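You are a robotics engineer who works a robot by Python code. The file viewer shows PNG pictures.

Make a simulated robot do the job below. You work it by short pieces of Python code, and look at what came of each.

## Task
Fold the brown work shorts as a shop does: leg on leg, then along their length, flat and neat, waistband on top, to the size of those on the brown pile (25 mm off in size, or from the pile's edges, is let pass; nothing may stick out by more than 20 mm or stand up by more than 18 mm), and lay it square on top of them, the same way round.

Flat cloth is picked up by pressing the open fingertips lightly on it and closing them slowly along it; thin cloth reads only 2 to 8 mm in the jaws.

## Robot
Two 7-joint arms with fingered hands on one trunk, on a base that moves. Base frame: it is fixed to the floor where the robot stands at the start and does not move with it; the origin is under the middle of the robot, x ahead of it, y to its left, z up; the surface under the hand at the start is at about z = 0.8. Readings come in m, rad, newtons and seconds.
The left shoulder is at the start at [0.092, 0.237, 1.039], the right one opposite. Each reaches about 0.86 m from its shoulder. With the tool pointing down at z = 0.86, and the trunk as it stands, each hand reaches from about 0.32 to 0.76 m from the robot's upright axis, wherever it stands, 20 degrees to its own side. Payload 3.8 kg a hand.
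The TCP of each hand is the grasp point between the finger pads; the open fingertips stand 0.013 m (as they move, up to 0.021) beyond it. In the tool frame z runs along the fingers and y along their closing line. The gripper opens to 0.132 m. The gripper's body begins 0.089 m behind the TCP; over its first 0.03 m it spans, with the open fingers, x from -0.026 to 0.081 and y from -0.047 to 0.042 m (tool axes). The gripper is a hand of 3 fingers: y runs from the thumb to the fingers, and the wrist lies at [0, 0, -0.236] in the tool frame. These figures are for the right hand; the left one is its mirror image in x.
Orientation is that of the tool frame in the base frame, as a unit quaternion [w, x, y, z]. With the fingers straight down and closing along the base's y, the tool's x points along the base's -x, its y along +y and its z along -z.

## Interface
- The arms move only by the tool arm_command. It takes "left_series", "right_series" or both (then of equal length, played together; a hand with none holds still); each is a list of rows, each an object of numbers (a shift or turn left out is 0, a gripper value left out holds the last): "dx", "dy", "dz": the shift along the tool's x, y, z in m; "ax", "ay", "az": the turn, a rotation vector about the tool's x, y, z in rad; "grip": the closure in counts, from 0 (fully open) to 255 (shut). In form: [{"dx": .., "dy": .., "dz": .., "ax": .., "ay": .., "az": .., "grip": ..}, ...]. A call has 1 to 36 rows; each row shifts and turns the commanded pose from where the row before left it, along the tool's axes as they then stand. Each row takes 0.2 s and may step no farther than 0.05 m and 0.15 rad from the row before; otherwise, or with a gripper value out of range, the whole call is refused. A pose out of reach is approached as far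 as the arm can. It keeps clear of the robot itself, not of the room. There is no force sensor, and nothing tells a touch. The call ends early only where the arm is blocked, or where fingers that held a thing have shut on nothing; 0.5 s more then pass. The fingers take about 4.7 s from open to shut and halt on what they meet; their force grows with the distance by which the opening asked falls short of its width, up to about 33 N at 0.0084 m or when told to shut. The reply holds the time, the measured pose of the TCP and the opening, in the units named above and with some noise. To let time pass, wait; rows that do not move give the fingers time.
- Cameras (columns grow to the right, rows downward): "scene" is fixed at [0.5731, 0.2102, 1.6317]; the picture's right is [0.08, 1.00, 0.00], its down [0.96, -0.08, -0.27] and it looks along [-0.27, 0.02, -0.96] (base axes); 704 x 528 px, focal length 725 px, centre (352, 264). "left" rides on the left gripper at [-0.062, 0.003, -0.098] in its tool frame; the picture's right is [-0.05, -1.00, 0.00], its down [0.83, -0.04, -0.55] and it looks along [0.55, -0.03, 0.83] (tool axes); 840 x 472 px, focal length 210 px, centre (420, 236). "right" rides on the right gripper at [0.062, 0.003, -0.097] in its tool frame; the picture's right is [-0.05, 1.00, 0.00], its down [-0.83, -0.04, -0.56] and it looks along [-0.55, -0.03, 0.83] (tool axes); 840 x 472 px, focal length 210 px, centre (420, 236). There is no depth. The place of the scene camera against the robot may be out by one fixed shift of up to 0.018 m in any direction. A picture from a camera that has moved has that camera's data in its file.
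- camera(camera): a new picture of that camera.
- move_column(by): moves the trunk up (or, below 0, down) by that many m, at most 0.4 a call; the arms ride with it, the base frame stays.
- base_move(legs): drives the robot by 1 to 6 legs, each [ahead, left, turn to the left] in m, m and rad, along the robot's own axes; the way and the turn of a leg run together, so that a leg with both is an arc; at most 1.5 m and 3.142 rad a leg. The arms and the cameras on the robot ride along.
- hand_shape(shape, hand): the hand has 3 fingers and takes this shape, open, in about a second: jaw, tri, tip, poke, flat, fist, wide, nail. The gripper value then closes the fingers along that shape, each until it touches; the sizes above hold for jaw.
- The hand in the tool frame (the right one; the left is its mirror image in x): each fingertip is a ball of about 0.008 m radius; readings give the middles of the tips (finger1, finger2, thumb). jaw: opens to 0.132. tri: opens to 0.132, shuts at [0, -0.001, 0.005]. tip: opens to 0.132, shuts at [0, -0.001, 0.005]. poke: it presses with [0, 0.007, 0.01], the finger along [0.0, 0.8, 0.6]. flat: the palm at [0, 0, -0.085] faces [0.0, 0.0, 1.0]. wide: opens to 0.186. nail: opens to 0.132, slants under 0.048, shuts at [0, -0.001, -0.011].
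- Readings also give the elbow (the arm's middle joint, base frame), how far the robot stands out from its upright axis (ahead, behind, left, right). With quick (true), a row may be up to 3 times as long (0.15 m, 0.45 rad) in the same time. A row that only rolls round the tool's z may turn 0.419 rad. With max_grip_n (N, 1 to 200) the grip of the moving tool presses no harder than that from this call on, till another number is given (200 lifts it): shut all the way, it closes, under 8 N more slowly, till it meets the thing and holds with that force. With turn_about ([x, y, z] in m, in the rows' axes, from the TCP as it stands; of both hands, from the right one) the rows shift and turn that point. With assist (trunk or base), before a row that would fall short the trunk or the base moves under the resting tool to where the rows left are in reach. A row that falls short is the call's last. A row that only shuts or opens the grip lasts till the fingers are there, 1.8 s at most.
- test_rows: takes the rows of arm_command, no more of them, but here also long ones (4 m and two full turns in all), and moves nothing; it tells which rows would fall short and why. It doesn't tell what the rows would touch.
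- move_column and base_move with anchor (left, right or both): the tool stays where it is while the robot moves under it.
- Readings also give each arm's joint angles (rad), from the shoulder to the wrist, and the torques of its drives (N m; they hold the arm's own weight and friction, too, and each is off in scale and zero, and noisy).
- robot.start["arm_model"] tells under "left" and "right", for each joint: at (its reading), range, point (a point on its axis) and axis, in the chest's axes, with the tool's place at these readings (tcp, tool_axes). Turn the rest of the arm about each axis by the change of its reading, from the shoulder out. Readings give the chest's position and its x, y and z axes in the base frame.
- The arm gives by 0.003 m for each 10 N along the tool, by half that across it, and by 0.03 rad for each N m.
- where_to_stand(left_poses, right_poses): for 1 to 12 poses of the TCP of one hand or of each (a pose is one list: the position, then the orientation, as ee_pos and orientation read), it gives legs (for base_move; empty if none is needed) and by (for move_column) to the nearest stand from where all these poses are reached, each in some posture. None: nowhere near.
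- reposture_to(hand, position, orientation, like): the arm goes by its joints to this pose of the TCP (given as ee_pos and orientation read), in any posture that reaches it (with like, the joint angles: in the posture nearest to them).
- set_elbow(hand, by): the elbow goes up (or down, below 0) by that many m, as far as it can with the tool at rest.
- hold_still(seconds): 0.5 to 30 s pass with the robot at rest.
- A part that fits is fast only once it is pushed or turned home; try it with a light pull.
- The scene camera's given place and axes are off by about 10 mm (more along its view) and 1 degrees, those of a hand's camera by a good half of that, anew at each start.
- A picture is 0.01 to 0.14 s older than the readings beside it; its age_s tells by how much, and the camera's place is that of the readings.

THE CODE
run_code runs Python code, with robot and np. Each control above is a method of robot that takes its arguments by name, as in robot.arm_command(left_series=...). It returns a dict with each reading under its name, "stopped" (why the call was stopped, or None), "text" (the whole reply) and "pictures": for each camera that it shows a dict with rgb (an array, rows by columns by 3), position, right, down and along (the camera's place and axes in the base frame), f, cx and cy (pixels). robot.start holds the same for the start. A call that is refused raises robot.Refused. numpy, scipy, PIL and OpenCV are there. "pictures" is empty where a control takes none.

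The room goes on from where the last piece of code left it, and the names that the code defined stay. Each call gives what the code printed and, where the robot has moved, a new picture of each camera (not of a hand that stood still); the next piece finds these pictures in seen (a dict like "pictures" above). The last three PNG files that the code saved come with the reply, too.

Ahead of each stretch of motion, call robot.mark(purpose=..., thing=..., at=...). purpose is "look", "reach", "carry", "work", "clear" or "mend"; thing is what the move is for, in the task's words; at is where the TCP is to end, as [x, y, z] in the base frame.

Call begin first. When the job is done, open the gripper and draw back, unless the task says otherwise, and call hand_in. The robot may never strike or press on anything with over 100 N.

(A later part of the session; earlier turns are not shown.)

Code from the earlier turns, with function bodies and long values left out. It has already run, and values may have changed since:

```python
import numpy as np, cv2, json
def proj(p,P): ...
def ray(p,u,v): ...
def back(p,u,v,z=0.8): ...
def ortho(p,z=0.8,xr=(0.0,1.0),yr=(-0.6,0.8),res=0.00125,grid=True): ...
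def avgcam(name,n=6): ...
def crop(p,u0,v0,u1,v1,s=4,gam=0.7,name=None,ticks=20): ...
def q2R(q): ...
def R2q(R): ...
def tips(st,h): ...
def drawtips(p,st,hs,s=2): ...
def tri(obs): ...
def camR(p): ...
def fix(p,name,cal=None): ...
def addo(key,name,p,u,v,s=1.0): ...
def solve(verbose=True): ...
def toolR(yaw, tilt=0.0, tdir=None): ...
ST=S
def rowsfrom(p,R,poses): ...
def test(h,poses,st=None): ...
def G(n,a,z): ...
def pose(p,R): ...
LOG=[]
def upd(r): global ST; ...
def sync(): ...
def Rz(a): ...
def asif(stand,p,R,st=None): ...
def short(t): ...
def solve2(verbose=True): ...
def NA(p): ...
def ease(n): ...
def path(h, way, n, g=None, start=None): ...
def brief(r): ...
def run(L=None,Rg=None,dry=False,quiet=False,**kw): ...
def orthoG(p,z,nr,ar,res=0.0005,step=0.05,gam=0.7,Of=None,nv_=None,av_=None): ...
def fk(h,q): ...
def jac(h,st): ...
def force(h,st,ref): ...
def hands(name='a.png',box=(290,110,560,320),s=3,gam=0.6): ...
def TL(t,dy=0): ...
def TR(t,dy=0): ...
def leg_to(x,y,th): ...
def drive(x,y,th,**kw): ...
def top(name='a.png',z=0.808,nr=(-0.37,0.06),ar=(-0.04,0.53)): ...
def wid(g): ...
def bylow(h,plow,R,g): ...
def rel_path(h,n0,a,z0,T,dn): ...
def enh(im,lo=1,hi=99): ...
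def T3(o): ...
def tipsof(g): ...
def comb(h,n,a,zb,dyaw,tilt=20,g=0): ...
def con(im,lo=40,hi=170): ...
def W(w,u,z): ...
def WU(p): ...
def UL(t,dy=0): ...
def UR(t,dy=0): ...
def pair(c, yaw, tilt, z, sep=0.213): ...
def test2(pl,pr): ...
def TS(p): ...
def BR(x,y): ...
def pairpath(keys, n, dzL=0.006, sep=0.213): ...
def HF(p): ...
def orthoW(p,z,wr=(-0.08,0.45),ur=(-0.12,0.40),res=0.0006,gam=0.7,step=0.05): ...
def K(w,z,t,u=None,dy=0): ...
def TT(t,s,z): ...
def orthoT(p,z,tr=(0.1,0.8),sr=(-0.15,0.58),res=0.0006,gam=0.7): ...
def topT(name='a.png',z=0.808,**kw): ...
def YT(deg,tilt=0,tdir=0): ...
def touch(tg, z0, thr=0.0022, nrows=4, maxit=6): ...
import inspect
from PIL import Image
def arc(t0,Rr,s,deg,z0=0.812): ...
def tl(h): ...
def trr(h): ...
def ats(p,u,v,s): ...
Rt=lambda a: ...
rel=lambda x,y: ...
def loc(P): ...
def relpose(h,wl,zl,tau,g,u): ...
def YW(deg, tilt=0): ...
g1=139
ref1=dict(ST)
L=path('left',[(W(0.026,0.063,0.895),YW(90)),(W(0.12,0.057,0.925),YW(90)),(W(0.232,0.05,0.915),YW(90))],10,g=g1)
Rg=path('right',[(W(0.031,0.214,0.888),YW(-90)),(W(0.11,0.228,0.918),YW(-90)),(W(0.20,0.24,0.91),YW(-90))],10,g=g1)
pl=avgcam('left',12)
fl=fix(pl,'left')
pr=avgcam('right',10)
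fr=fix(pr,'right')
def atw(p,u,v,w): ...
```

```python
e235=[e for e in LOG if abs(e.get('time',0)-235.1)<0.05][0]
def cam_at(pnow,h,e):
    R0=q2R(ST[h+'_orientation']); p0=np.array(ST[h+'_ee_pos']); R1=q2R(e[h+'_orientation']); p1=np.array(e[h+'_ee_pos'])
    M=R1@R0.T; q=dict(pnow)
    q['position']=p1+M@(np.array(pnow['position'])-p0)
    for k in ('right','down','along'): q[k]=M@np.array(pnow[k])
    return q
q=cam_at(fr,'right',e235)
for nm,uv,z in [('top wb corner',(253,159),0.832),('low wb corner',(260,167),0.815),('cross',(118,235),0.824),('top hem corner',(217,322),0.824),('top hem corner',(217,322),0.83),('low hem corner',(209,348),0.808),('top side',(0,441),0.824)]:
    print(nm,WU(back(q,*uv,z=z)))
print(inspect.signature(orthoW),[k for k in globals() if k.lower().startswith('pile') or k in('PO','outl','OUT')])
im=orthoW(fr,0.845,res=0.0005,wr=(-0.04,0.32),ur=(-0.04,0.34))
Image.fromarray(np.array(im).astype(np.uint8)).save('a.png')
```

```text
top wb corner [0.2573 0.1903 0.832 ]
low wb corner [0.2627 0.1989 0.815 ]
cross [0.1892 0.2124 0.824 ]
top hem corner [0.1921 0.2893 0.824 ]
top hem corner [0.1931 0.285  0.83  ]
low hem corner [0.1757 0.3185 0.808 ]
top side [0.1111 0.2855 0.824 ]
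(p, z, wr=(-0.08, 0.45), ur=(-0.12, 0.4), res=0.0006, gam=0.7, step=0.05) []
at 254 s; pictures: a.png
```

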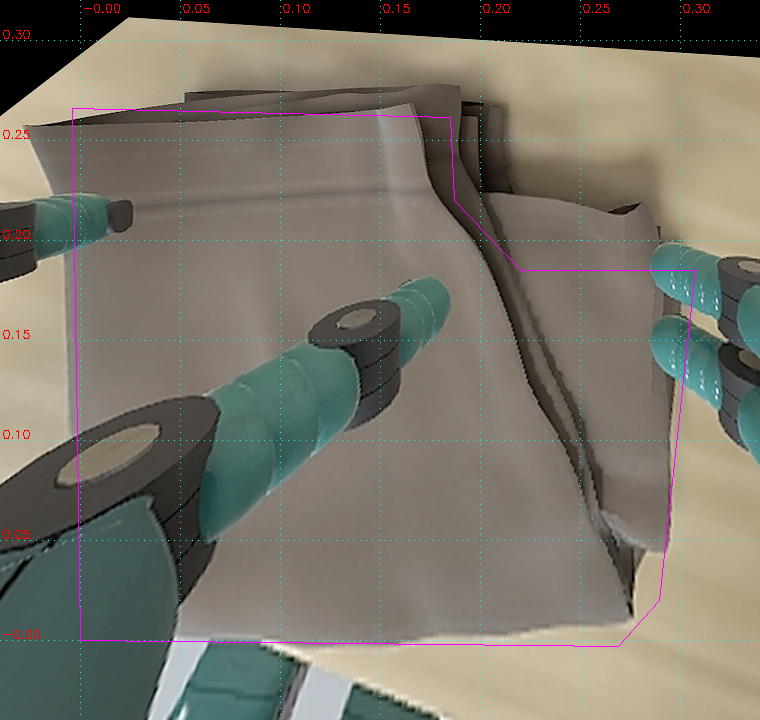

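```python
robot.mark(purpose="reach", thing="brown work shorts", at=[float(v) for v in ST['left_ee_pos']])
r=upd(robot.base_move(legs=[[0.08,0.0,0.0]],anchor='both'))
print(r['stopped'])
sync()
print(brief(ST))
print(WU(ST['left_ee_pos']),WU(ST['right_ee_pos']))
```

```text
None
t=256.5 stopped=None base=[-0.0058, -0.3904, 0.384] chest=[0.0047, -0.3828, 1.1477]
 left p=[0.5052, -0.1452, 0.9162] err=[0. 0. 0.] rot=[0. 0. 0.] w=0.0595 tips=[[-0.0123, 0.0382, 0.0053], [0.0124, 0.0377, 0.0055], [-0.0005, -0.039, 0.0047]]
    q=[1.796, 0.56, -1.297, 1.178, -1.557, 1.548, -0.365] tq=[18.23, 4.74, 6.45, -0.23, -0.03, 0.0, -0.04] elbow=[0.2452, 0.0019, 1.1589]
 right p=[0.5938, -0.3165, 0.9104] err=[0. 0. 0.] rot=[0. 0. 0.] w=0.0609 tips=[[0.0122, 0.0379, 0.0052], [-0.0118, 0.0383, 0.0054], [0.0002, -0.0395, 0.004]]
    q=[1.808, 0.859, -1.475, 1.29, -1.421, 1.424, -0.984] tq=[17.36, 5.75, 5.89, -0.94, 0.15, -0.06, 0.03] elbow=[0.4581, -0.58, 1.1848]

[0.2248 0.0484 0.9162] [0.2008 0.2398 0.9104]
at 256 s; pictures: scene
```

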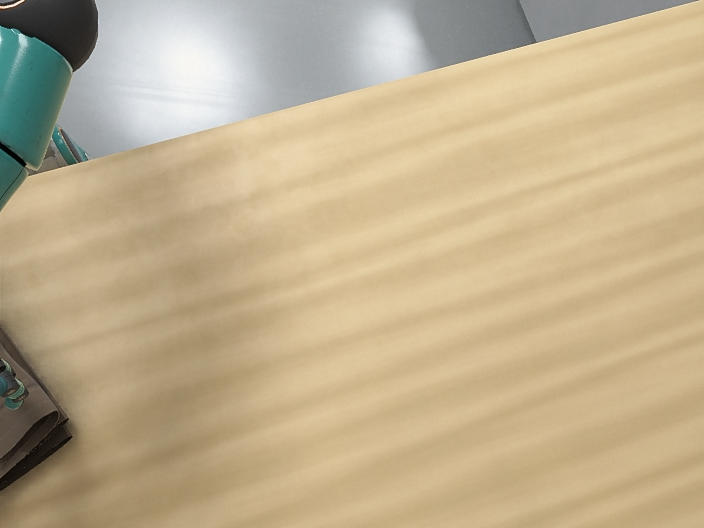

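```python
robot.mark(purpose="work", thing="brown work shorts", at=[float(v) for v in W(0.232,0.048,0.854)])
L=path('left',[(W(0.231,0.049,0.89),YW(90)),(W(0.232,0.047,0.857),YW(90))],7,g=g1)
Rg=path('right',[(W(0.194,0.249,0.888),YW(-90)),(W(0.192,0.253,0.851),YW(-90))],7,g=205)
r=run(L,Rg)
ref2=dict(ST)
hands('a.png',box=(260,110,600,320),s=3)
```

```text
t=258.3 stopped=None base=[-0.0056, -0.3904, 0.384] chest=[0.0046, -0.3829, 1.1479]
 left p=[0.5109, -0.1399, 0.8602] err=[0.5 0.  3.2] rot=[-0.001  0.002 -0.003] w=0.0602 tips=[[-0.0123, 0.0382, 0.0053], [0.0124, 0.0377, 0.0055], [-0.0001, -0.0389, 0.0042]]
    q=[1.721, 0.515, -1.335, 1.114, -1.607, 1.464, -0.403] tq=[15.17, 3.67, 4.04, -0.04, 0.06, 0.01, 0.01] elbow=[0.2472, -0.0051, 1.1289]
 right p=[0.5946, -0.3324, 0.8511] err=[ 0.5 -0.   0.1] rot=[0.001 0.003 0.003] w=0.0252 tips=[[0.0119, 0.0206, 0.0051], [-0.0113, 0.0197, 0.0053], [-0.0002, -0.0213, 0.0036]]
    q=[1.71, 0.86, -1.499, 1.302, -1.478, 1.328, -0.993] tq=[16.12, 6.5, 5.12, -0.1, 0.22, -0.1, 0.18] elbow=[0.4601, -0.5901, 1.156]
at 258 s; pictures: scene, right, left
```

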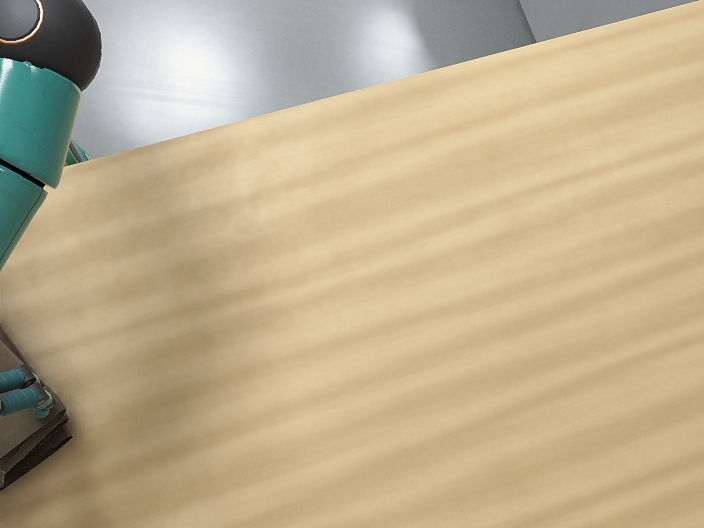

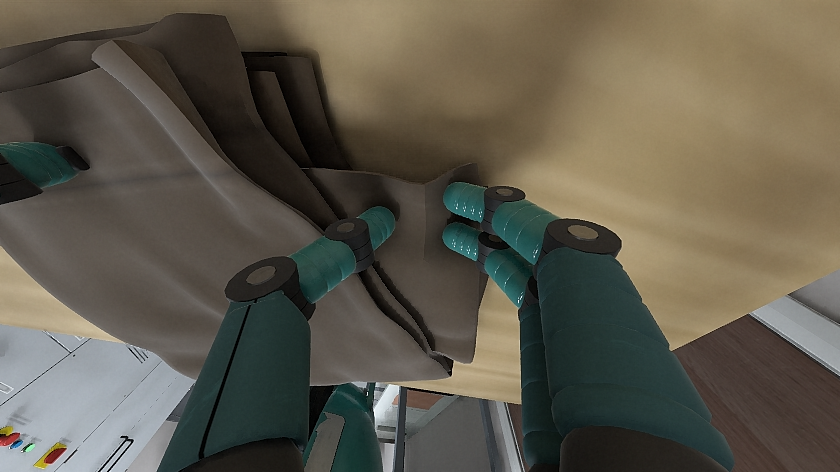

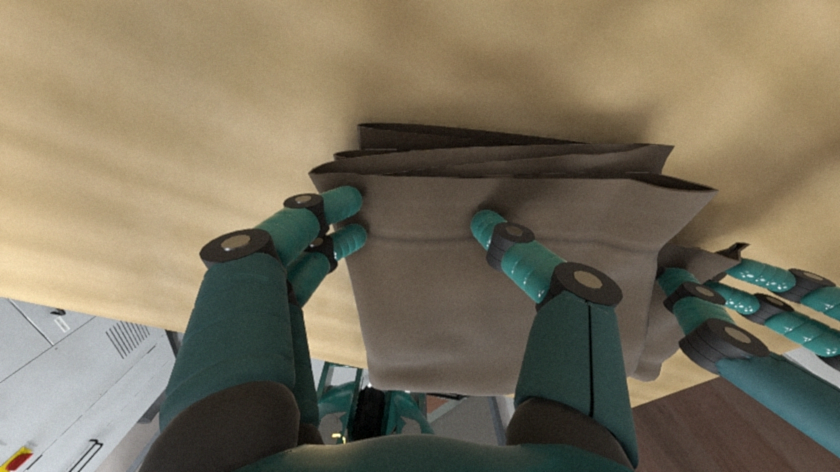

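```python
Rg=path('right',[(W(0.192,0.255,0.845),YW(-90))],3,g=205)
r=run(None,Rg)
print(np.round(force('right',ST,ref2),1))
pr=avgcam('right',4); pl=avgcam('left',6)
crop(pr,300,130,560,390,s=4,gam=0.55,name='a.png')
crop(pl,640,200,800,330,s=6,gam=0.55,name='b.png')
```

```text
t=259.5 stopped=None base=[-0.0056, -0.3903, 0.384] chest=[0.0042, -0.3829, 1.1478]
 left p=[0.5109, -0.1398, 0.8601] err=[0.5 0.1 3.1] rot=[ 0.002  0.001 -0.003] w=0.0602 tips=[[-0.0123, 0.0382, 0.0053], [0.0124, 0.0377, 0.0055], [-0.0001, -0.0389, 0.0042]]
    q=[1.721, 0.513, -1.337, 1.11, -1.609, 1.464, -0.403] tq=[14.88, 3.98, 4.16, 0.36, 0.25, 0.24, 0.05] elbow=[0.2472, -0.0051, 1.1289]
 right p=[0.595, -0.3331, 0.8493] err=[-0.2  0.9  4.3] rot=[0.007 0.004 0.003] w=0.0262 tips=[[0.0119, 0.0206, 0.0051], [-0.0119, 0.0212, 0.0049], [-0.0003, -0.0221, 0.0041]]
    q=[1.705, 0.862, -1.497, 1.3, -1.478, 1.323, -0.998] tq=[12.28, 6.02, 3.18, -0.92, -0.17, -0.17, 0.06] elbow=[0.4599, -0.591, 1.155]

[-2.4 -0.2  7.9]
at 260 s; pictures: scene, a.png, b.png
```

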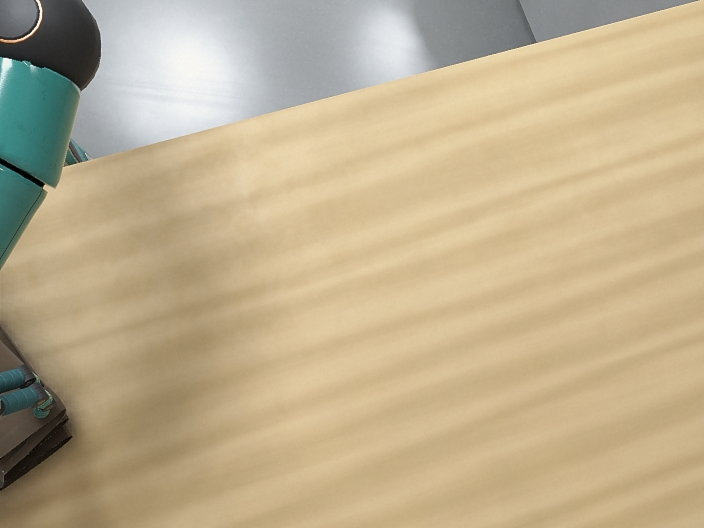

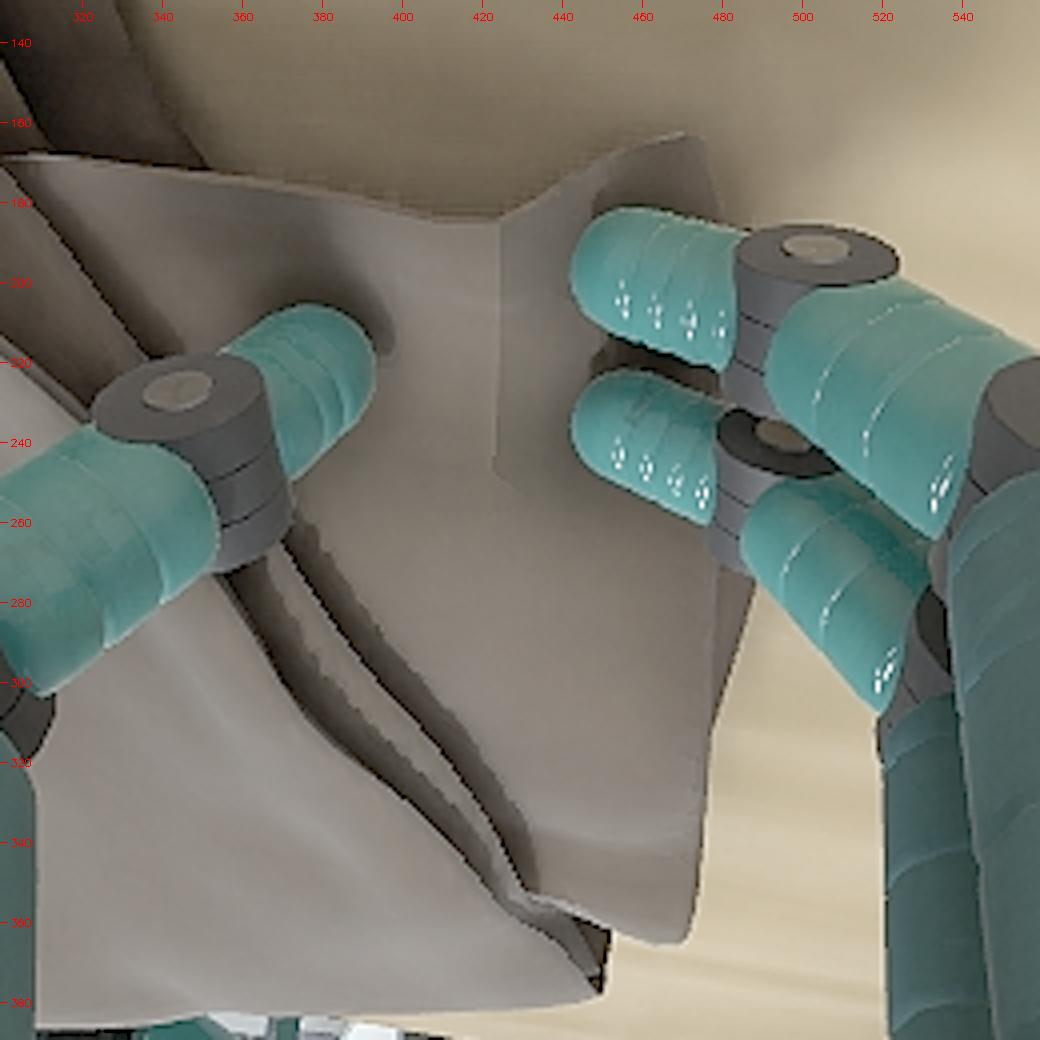

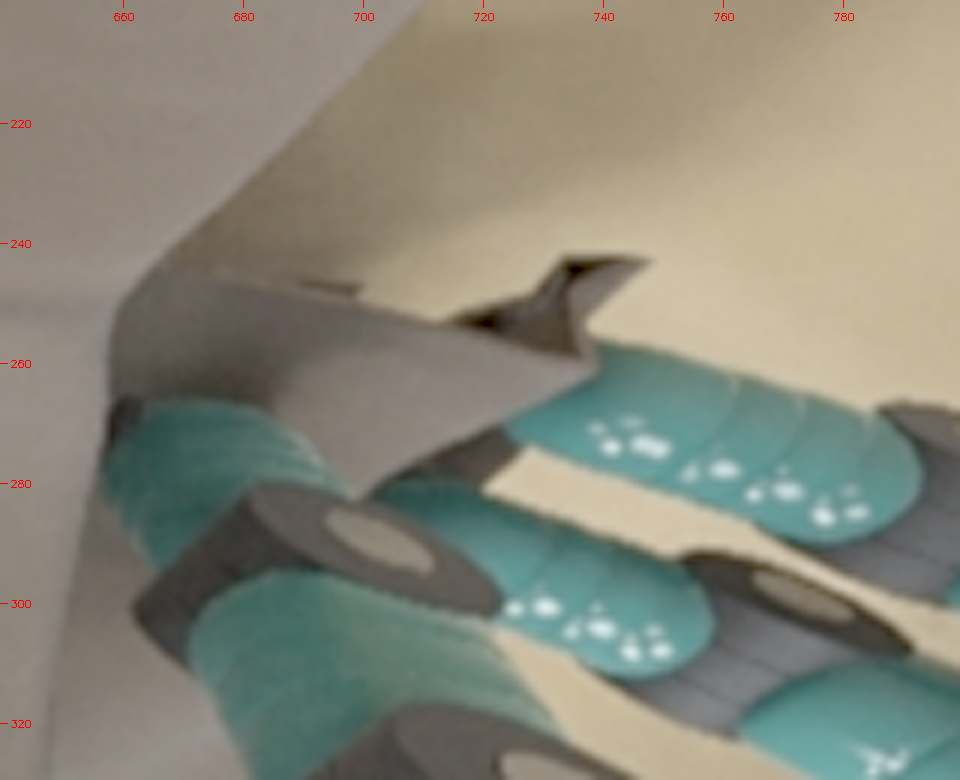

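```python
L=path('left',[(W(0.232,0.046,0.885),YW(90)),(W(0.232,0.02,0.915),YW(90)),(W(0.232,-0.02,0.925),YW(90))],8,g=g1)
Rg=path('right',[(W(0.192,0.256,0.88),YW(-90)),(W(0.215,0.215,0.912),YW(-90)),(W(0.24,0.148,0.905),YW(-90))],8,g=205)
print(short(test2(L,Rg)))
robot.mark(purpose="work", thing="brown work shorts", at=[float(v) for v in W(0.24,0.15,0.85)])
r=run(L,Rg,quiet=True)
pl=avgcam('left',10); fl=fix(pl,'left'); pr=avgcam('right',8); fr=fix(pr,'right')
crop(pl,400,80,840,380,s=3.5,gam=0.55,name='a.png') if False else crop(pl,400,80,840,380,s=3,gam=0.55,name='a.png')
crop(pr,150,80,650,380,s=3,gam=0.55,name='b.png')
```

```text
every row is in reach
at 262 s; pictures: scene, right, left, a.png, b.png
```

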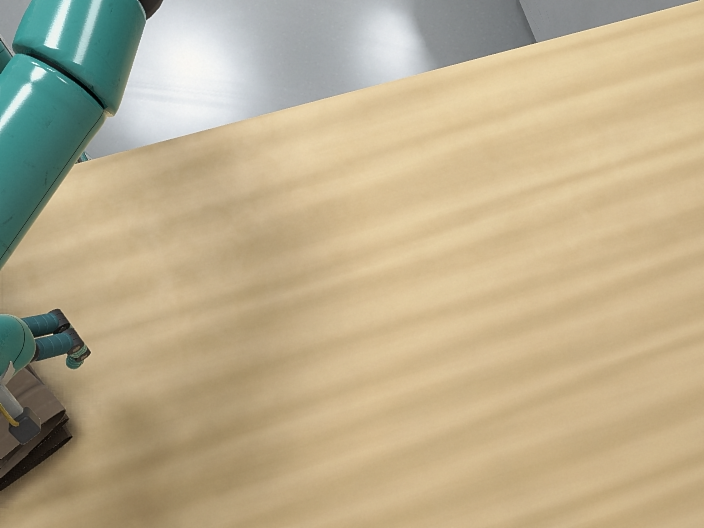

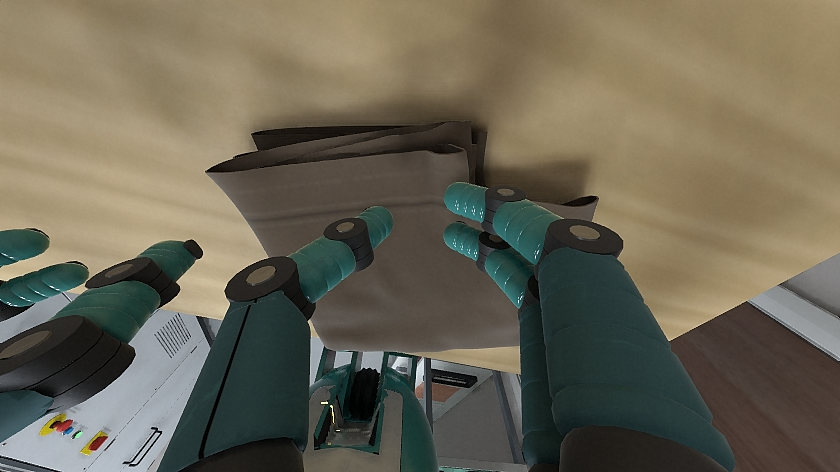

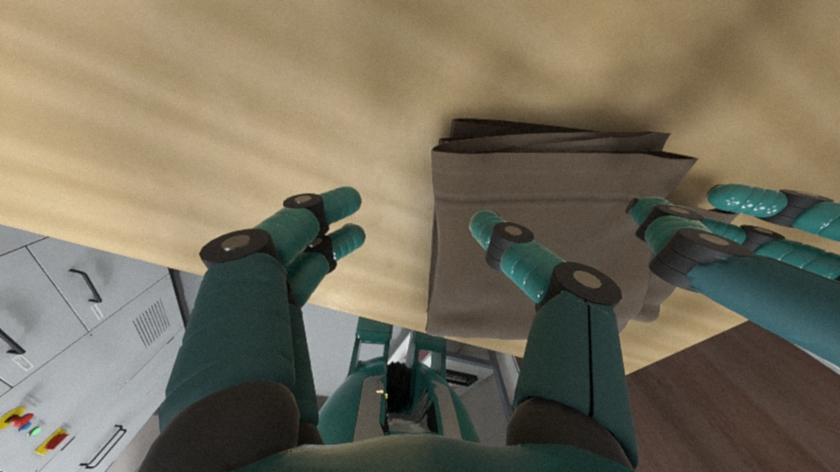

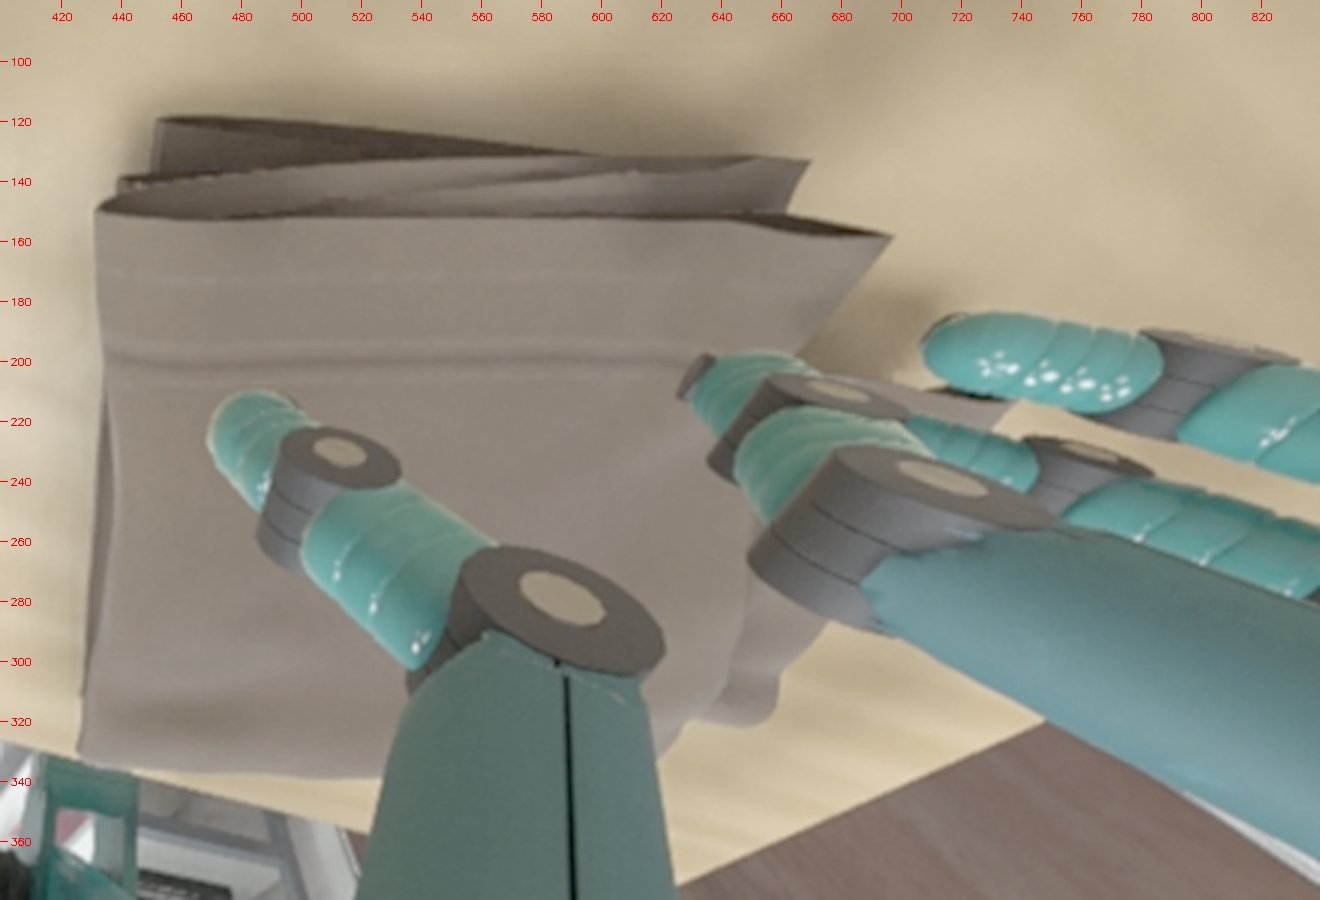

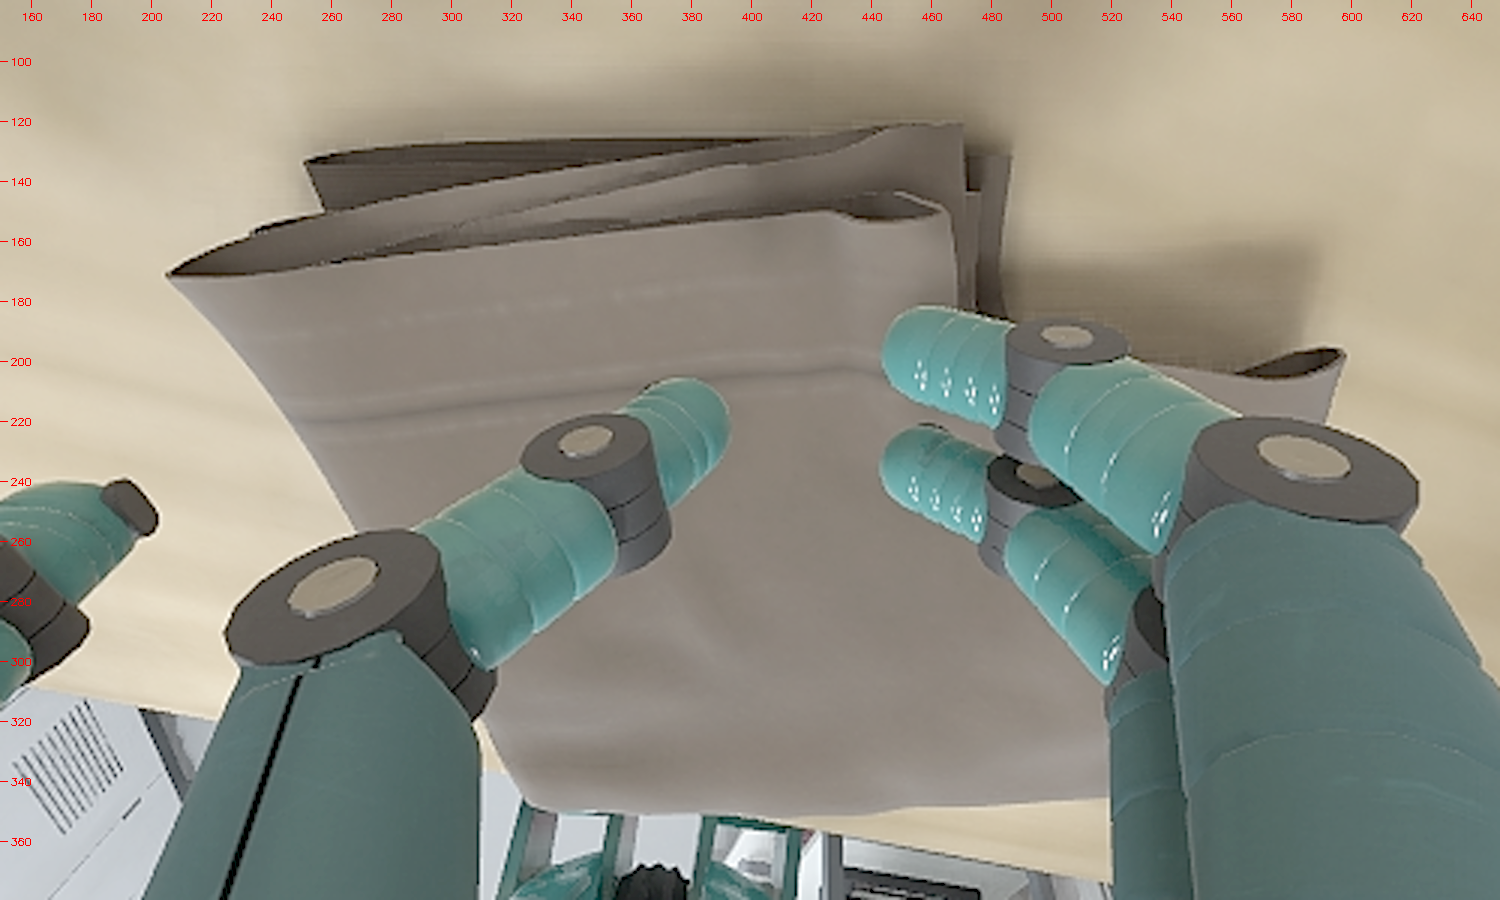

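```python
for nm,obs in [('Uwaist corner',[(fl,697,158),(fr,465,149)]),('U crease',[(fl,644,151),(fr,428,150)]),('L waist corner',[(fl,670,133),(fr,470,121)]),('loop',[(fl,431,149),(fr,205,171)]),('hem end',[(fl,737,213),(fr,598,197)]),('pile top corner',[(fl,439,138),(fr,233,157)]),('pile low corner',[(fl,452,119),(fr,251,133)])]:
    X,e=tri(obs); print(nm,WU(X),e)
```

```text
Uwaist corner [0.266  0.1765 0.8694] [[1.8, -3.8], [0.0, 4.6]]
U crease [0.2644 0.1552 0.8509] [[0.5, -1.4], [0.1, 1.6]]
L waist corner [0.2771 0.1852 0.8338] [[1.4, -2.7], [-0.1, 3.3]]
loop [ 0.258  -0.0106  0.8448] [[0.0, -1.7], [0.8, 1.8]]
hem end [0.2139 0.2924 0.8394] [[0.9, -4.9], [-0.1, 5.9]]
pile top corner [ 0.2628 -0.0029  0.8234] [[0.1, -1.2], [0.6, 1.3]]
pile low corner [0.2771 0.0088 0.8074] [[0.2, -1.9], [0.8, 2.0]]
at 262 s; pictures: none, as the robot has not moved
```

```python
Rg=path('right',[(W(0.241,0.148,0.878),YW(-90)),(W(0.241,0.153,0.858),YW(-90)),(W(0.241,0.1545,0.8465),YW(-90))],7,g=205)
Rg+=[Rg[-1]]*2
r=run(None,Rg)
pr=avgcam('right',3); pl=avgcam('left',4)
crop(pr,300,130,600,330,s=4,gam=0.55,name='c.png')
Rg=path('right',[(W(0.241,0.1545,0.875),YW(-90)),(W(0.228,0.162,0.905),YW(-90))],5,g=205)
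r=run(None,Rg,quiet=True)
pl=avgcam('left',10); fl=fix(pl,'left'); pr=avgcam('right',8); fr=fix(pr,'right')
crop(pl,400,80,840,380,s=3,gam=0.55,name='a.png')
crop(pr,150,80,650,380,s=3,gam=0.55,name='b.png')
```

```text
t=264.0 stopped=None base=[-0.0056, -0.3904, 0.384] chest=[0.0041, -0.3833, 1.1479]
 left p=[0.4717, -0.0851, 0.9252] err=[-0.7 -0.4  0.2] rot=[-0.005  0.003 -0.003] w=0.0602 tips=[[-0.0123, 0.0382, 0.0053], [0.0124, 0.0377, 0.0055], [-0.0001, -0.0389, 0.0042]]
    q=[1.752, 0.757, -1.279, 1.358, -1.541, 1.557, -0.387] tq=[18.19, 5.77, 7.05, 0.2, -0.02, 0.03, 0.01] elbow=[0.209, 0.056, 1.1642]
 right p=[0.5792, -0.2231, 0.8521] err=[0.5 0.3 5.6] rot=[ 0.003 -0.001  0.001] w=0.0276 tips=[[0.0129, 0.021, 0.0043], [-0.0126, 0.0202, 0.0048], [-0.0001, -0.023, 0.0044]]
    q=[1.77, 0.532, -1.48, 0.972, -1.477, 1.375, -0.986] tq=[13.29, 4.91, 1.61, -0.72, -0.2, -0.59, 0.05] elbow=[0.444, -0.4839, 1.142]
at 265 s; pictures: scene, right, c.png, a.png, b.png
```

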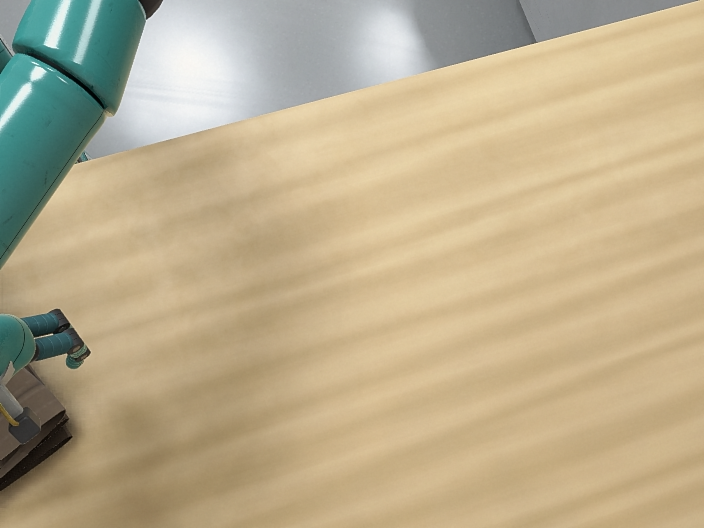

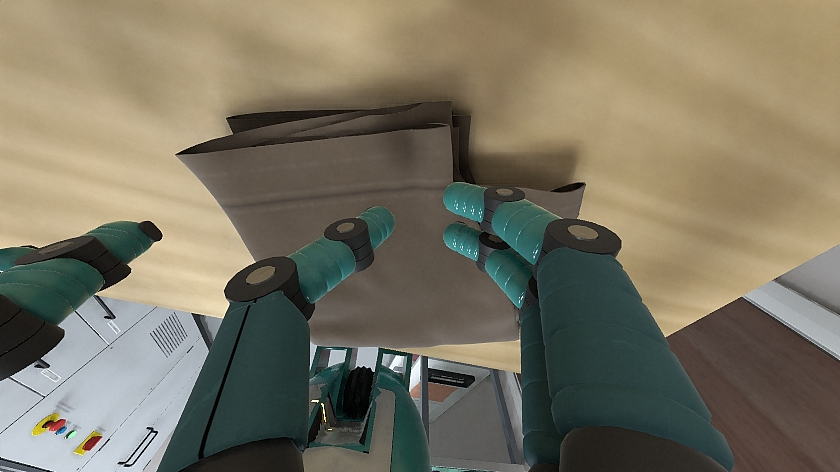

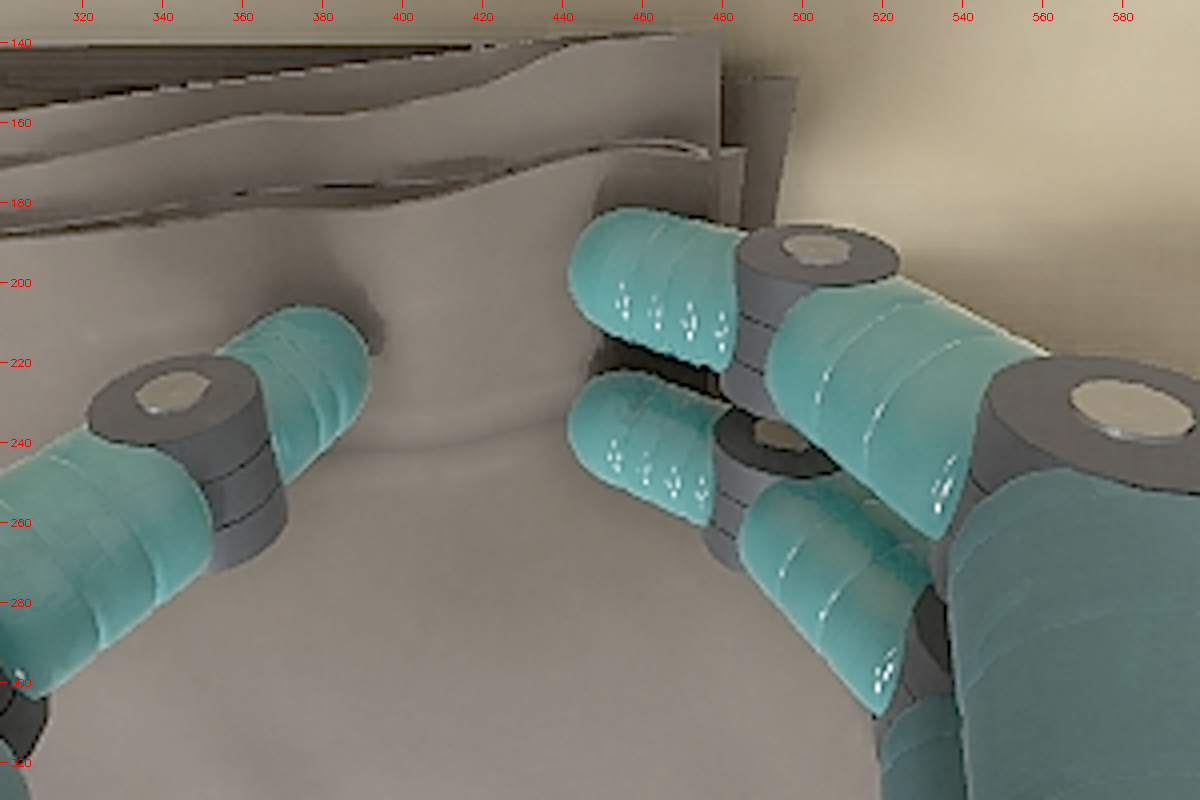

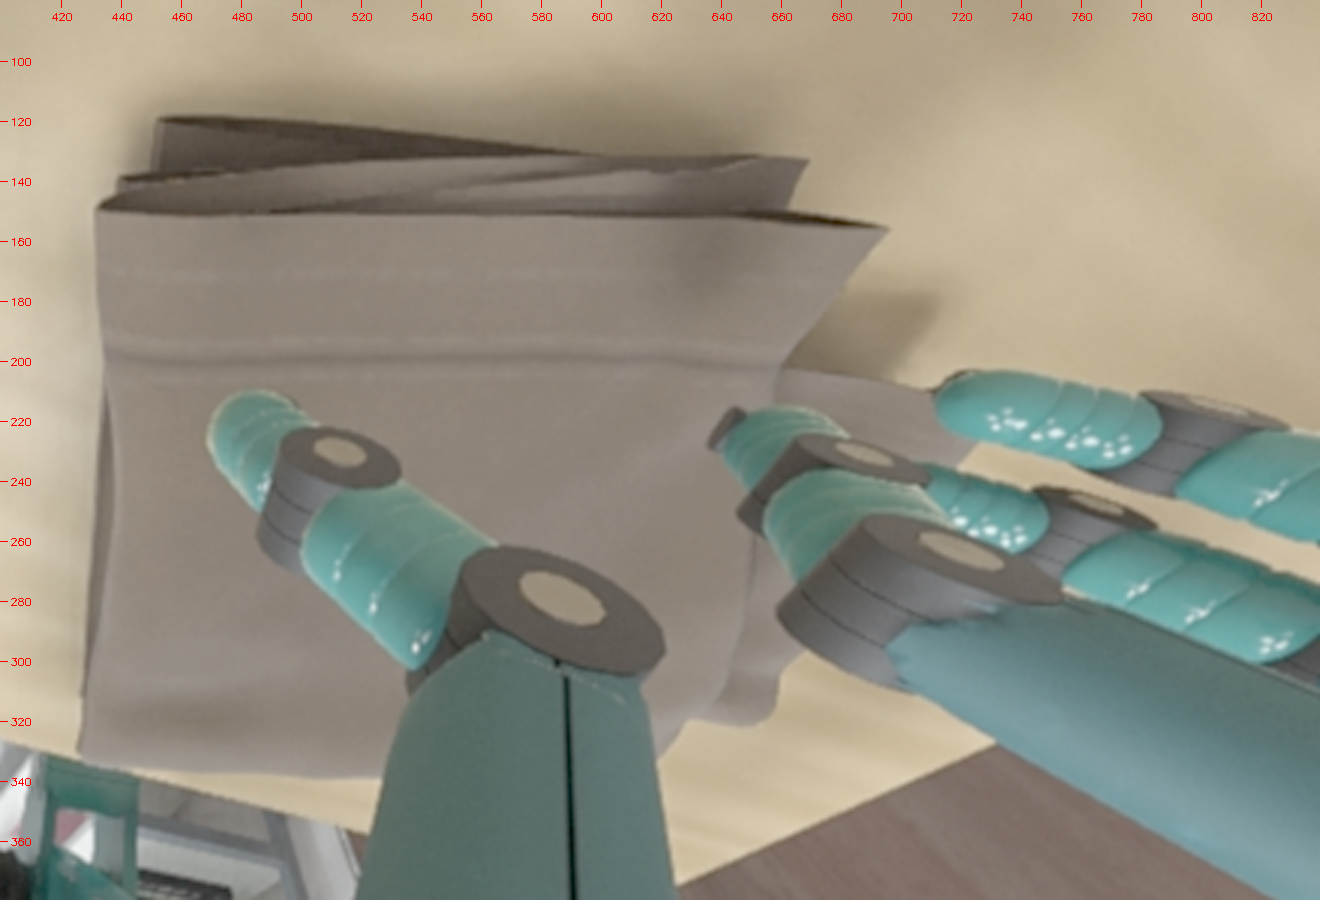

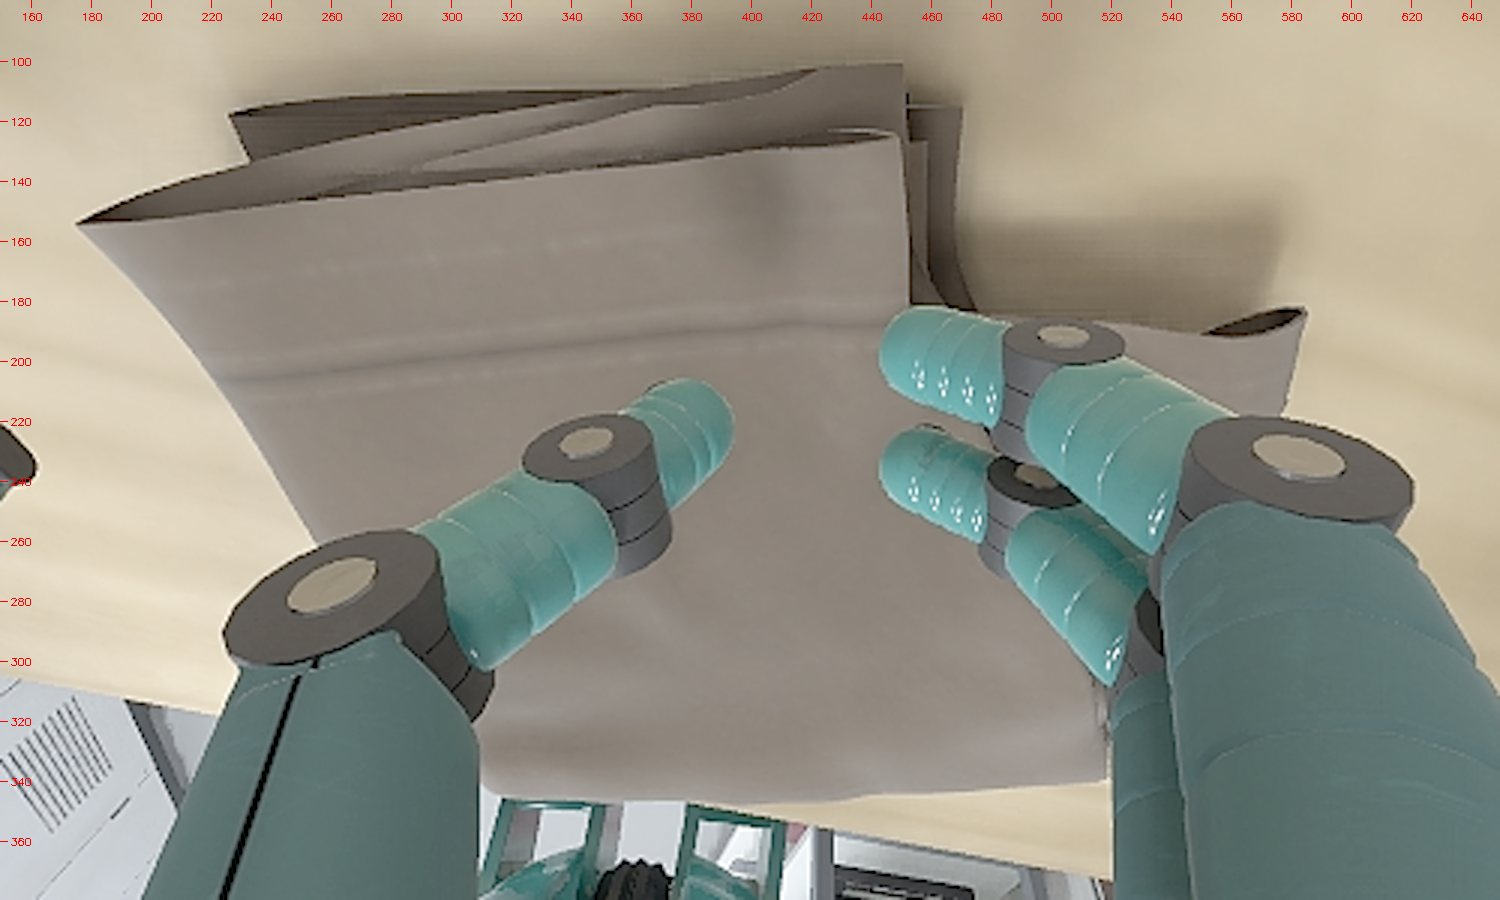

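```python
pl=avgcam('left',5); pr=avgcam('right',5); ps_=avgcam('scene',5)
fl=fix(pl,'left'); fr=fix(pr,'right')
Image.fromarray(np.vstack([crop(fl,0,0,840,472,1.6,0.7,ticks=50),crop(fr,0,0,840,472,1.6,0.7,ticks=50)])).save('a.png')
Image.fromarray(np.hstack([crop(fl,580,90,760,230,5,0.6),crop(fr,380,70,560,210,5,0.6)])).save('b.png')
crop(ps_,0,0,704,528,2,0.7,'c.png',ticks=50)
print(tri([(fl,696,155.5),(fr,449,125)]), WU(tri([(fl,696,155.5),(fr,449,125)])[0]))
print(WU(tri([(fl,669,133),(fr,450,101)])[0]),tri([(fl,669,133),(fr,450,101)]))
print(WU(fl['position']),WU(fr['position']))
```

```text
(array([ 0.61463761, -0.23099047,  0.86468891]), [[2.1, -3.1], [-0.2, 4.2]]) [0.2664 0.1811 0.8647]
[0.2771 0.1847 0.8339] (array([ 0.62550098, -0.22792957,  0.83386142]), [[1.9, -2.8], [-0.3, 3.7]])
[ 0.2925 -0.0218  1.0237] [0.2837 0.1671 0.9988]
at 265 s; pictures: a.png, b.png, c.png
```

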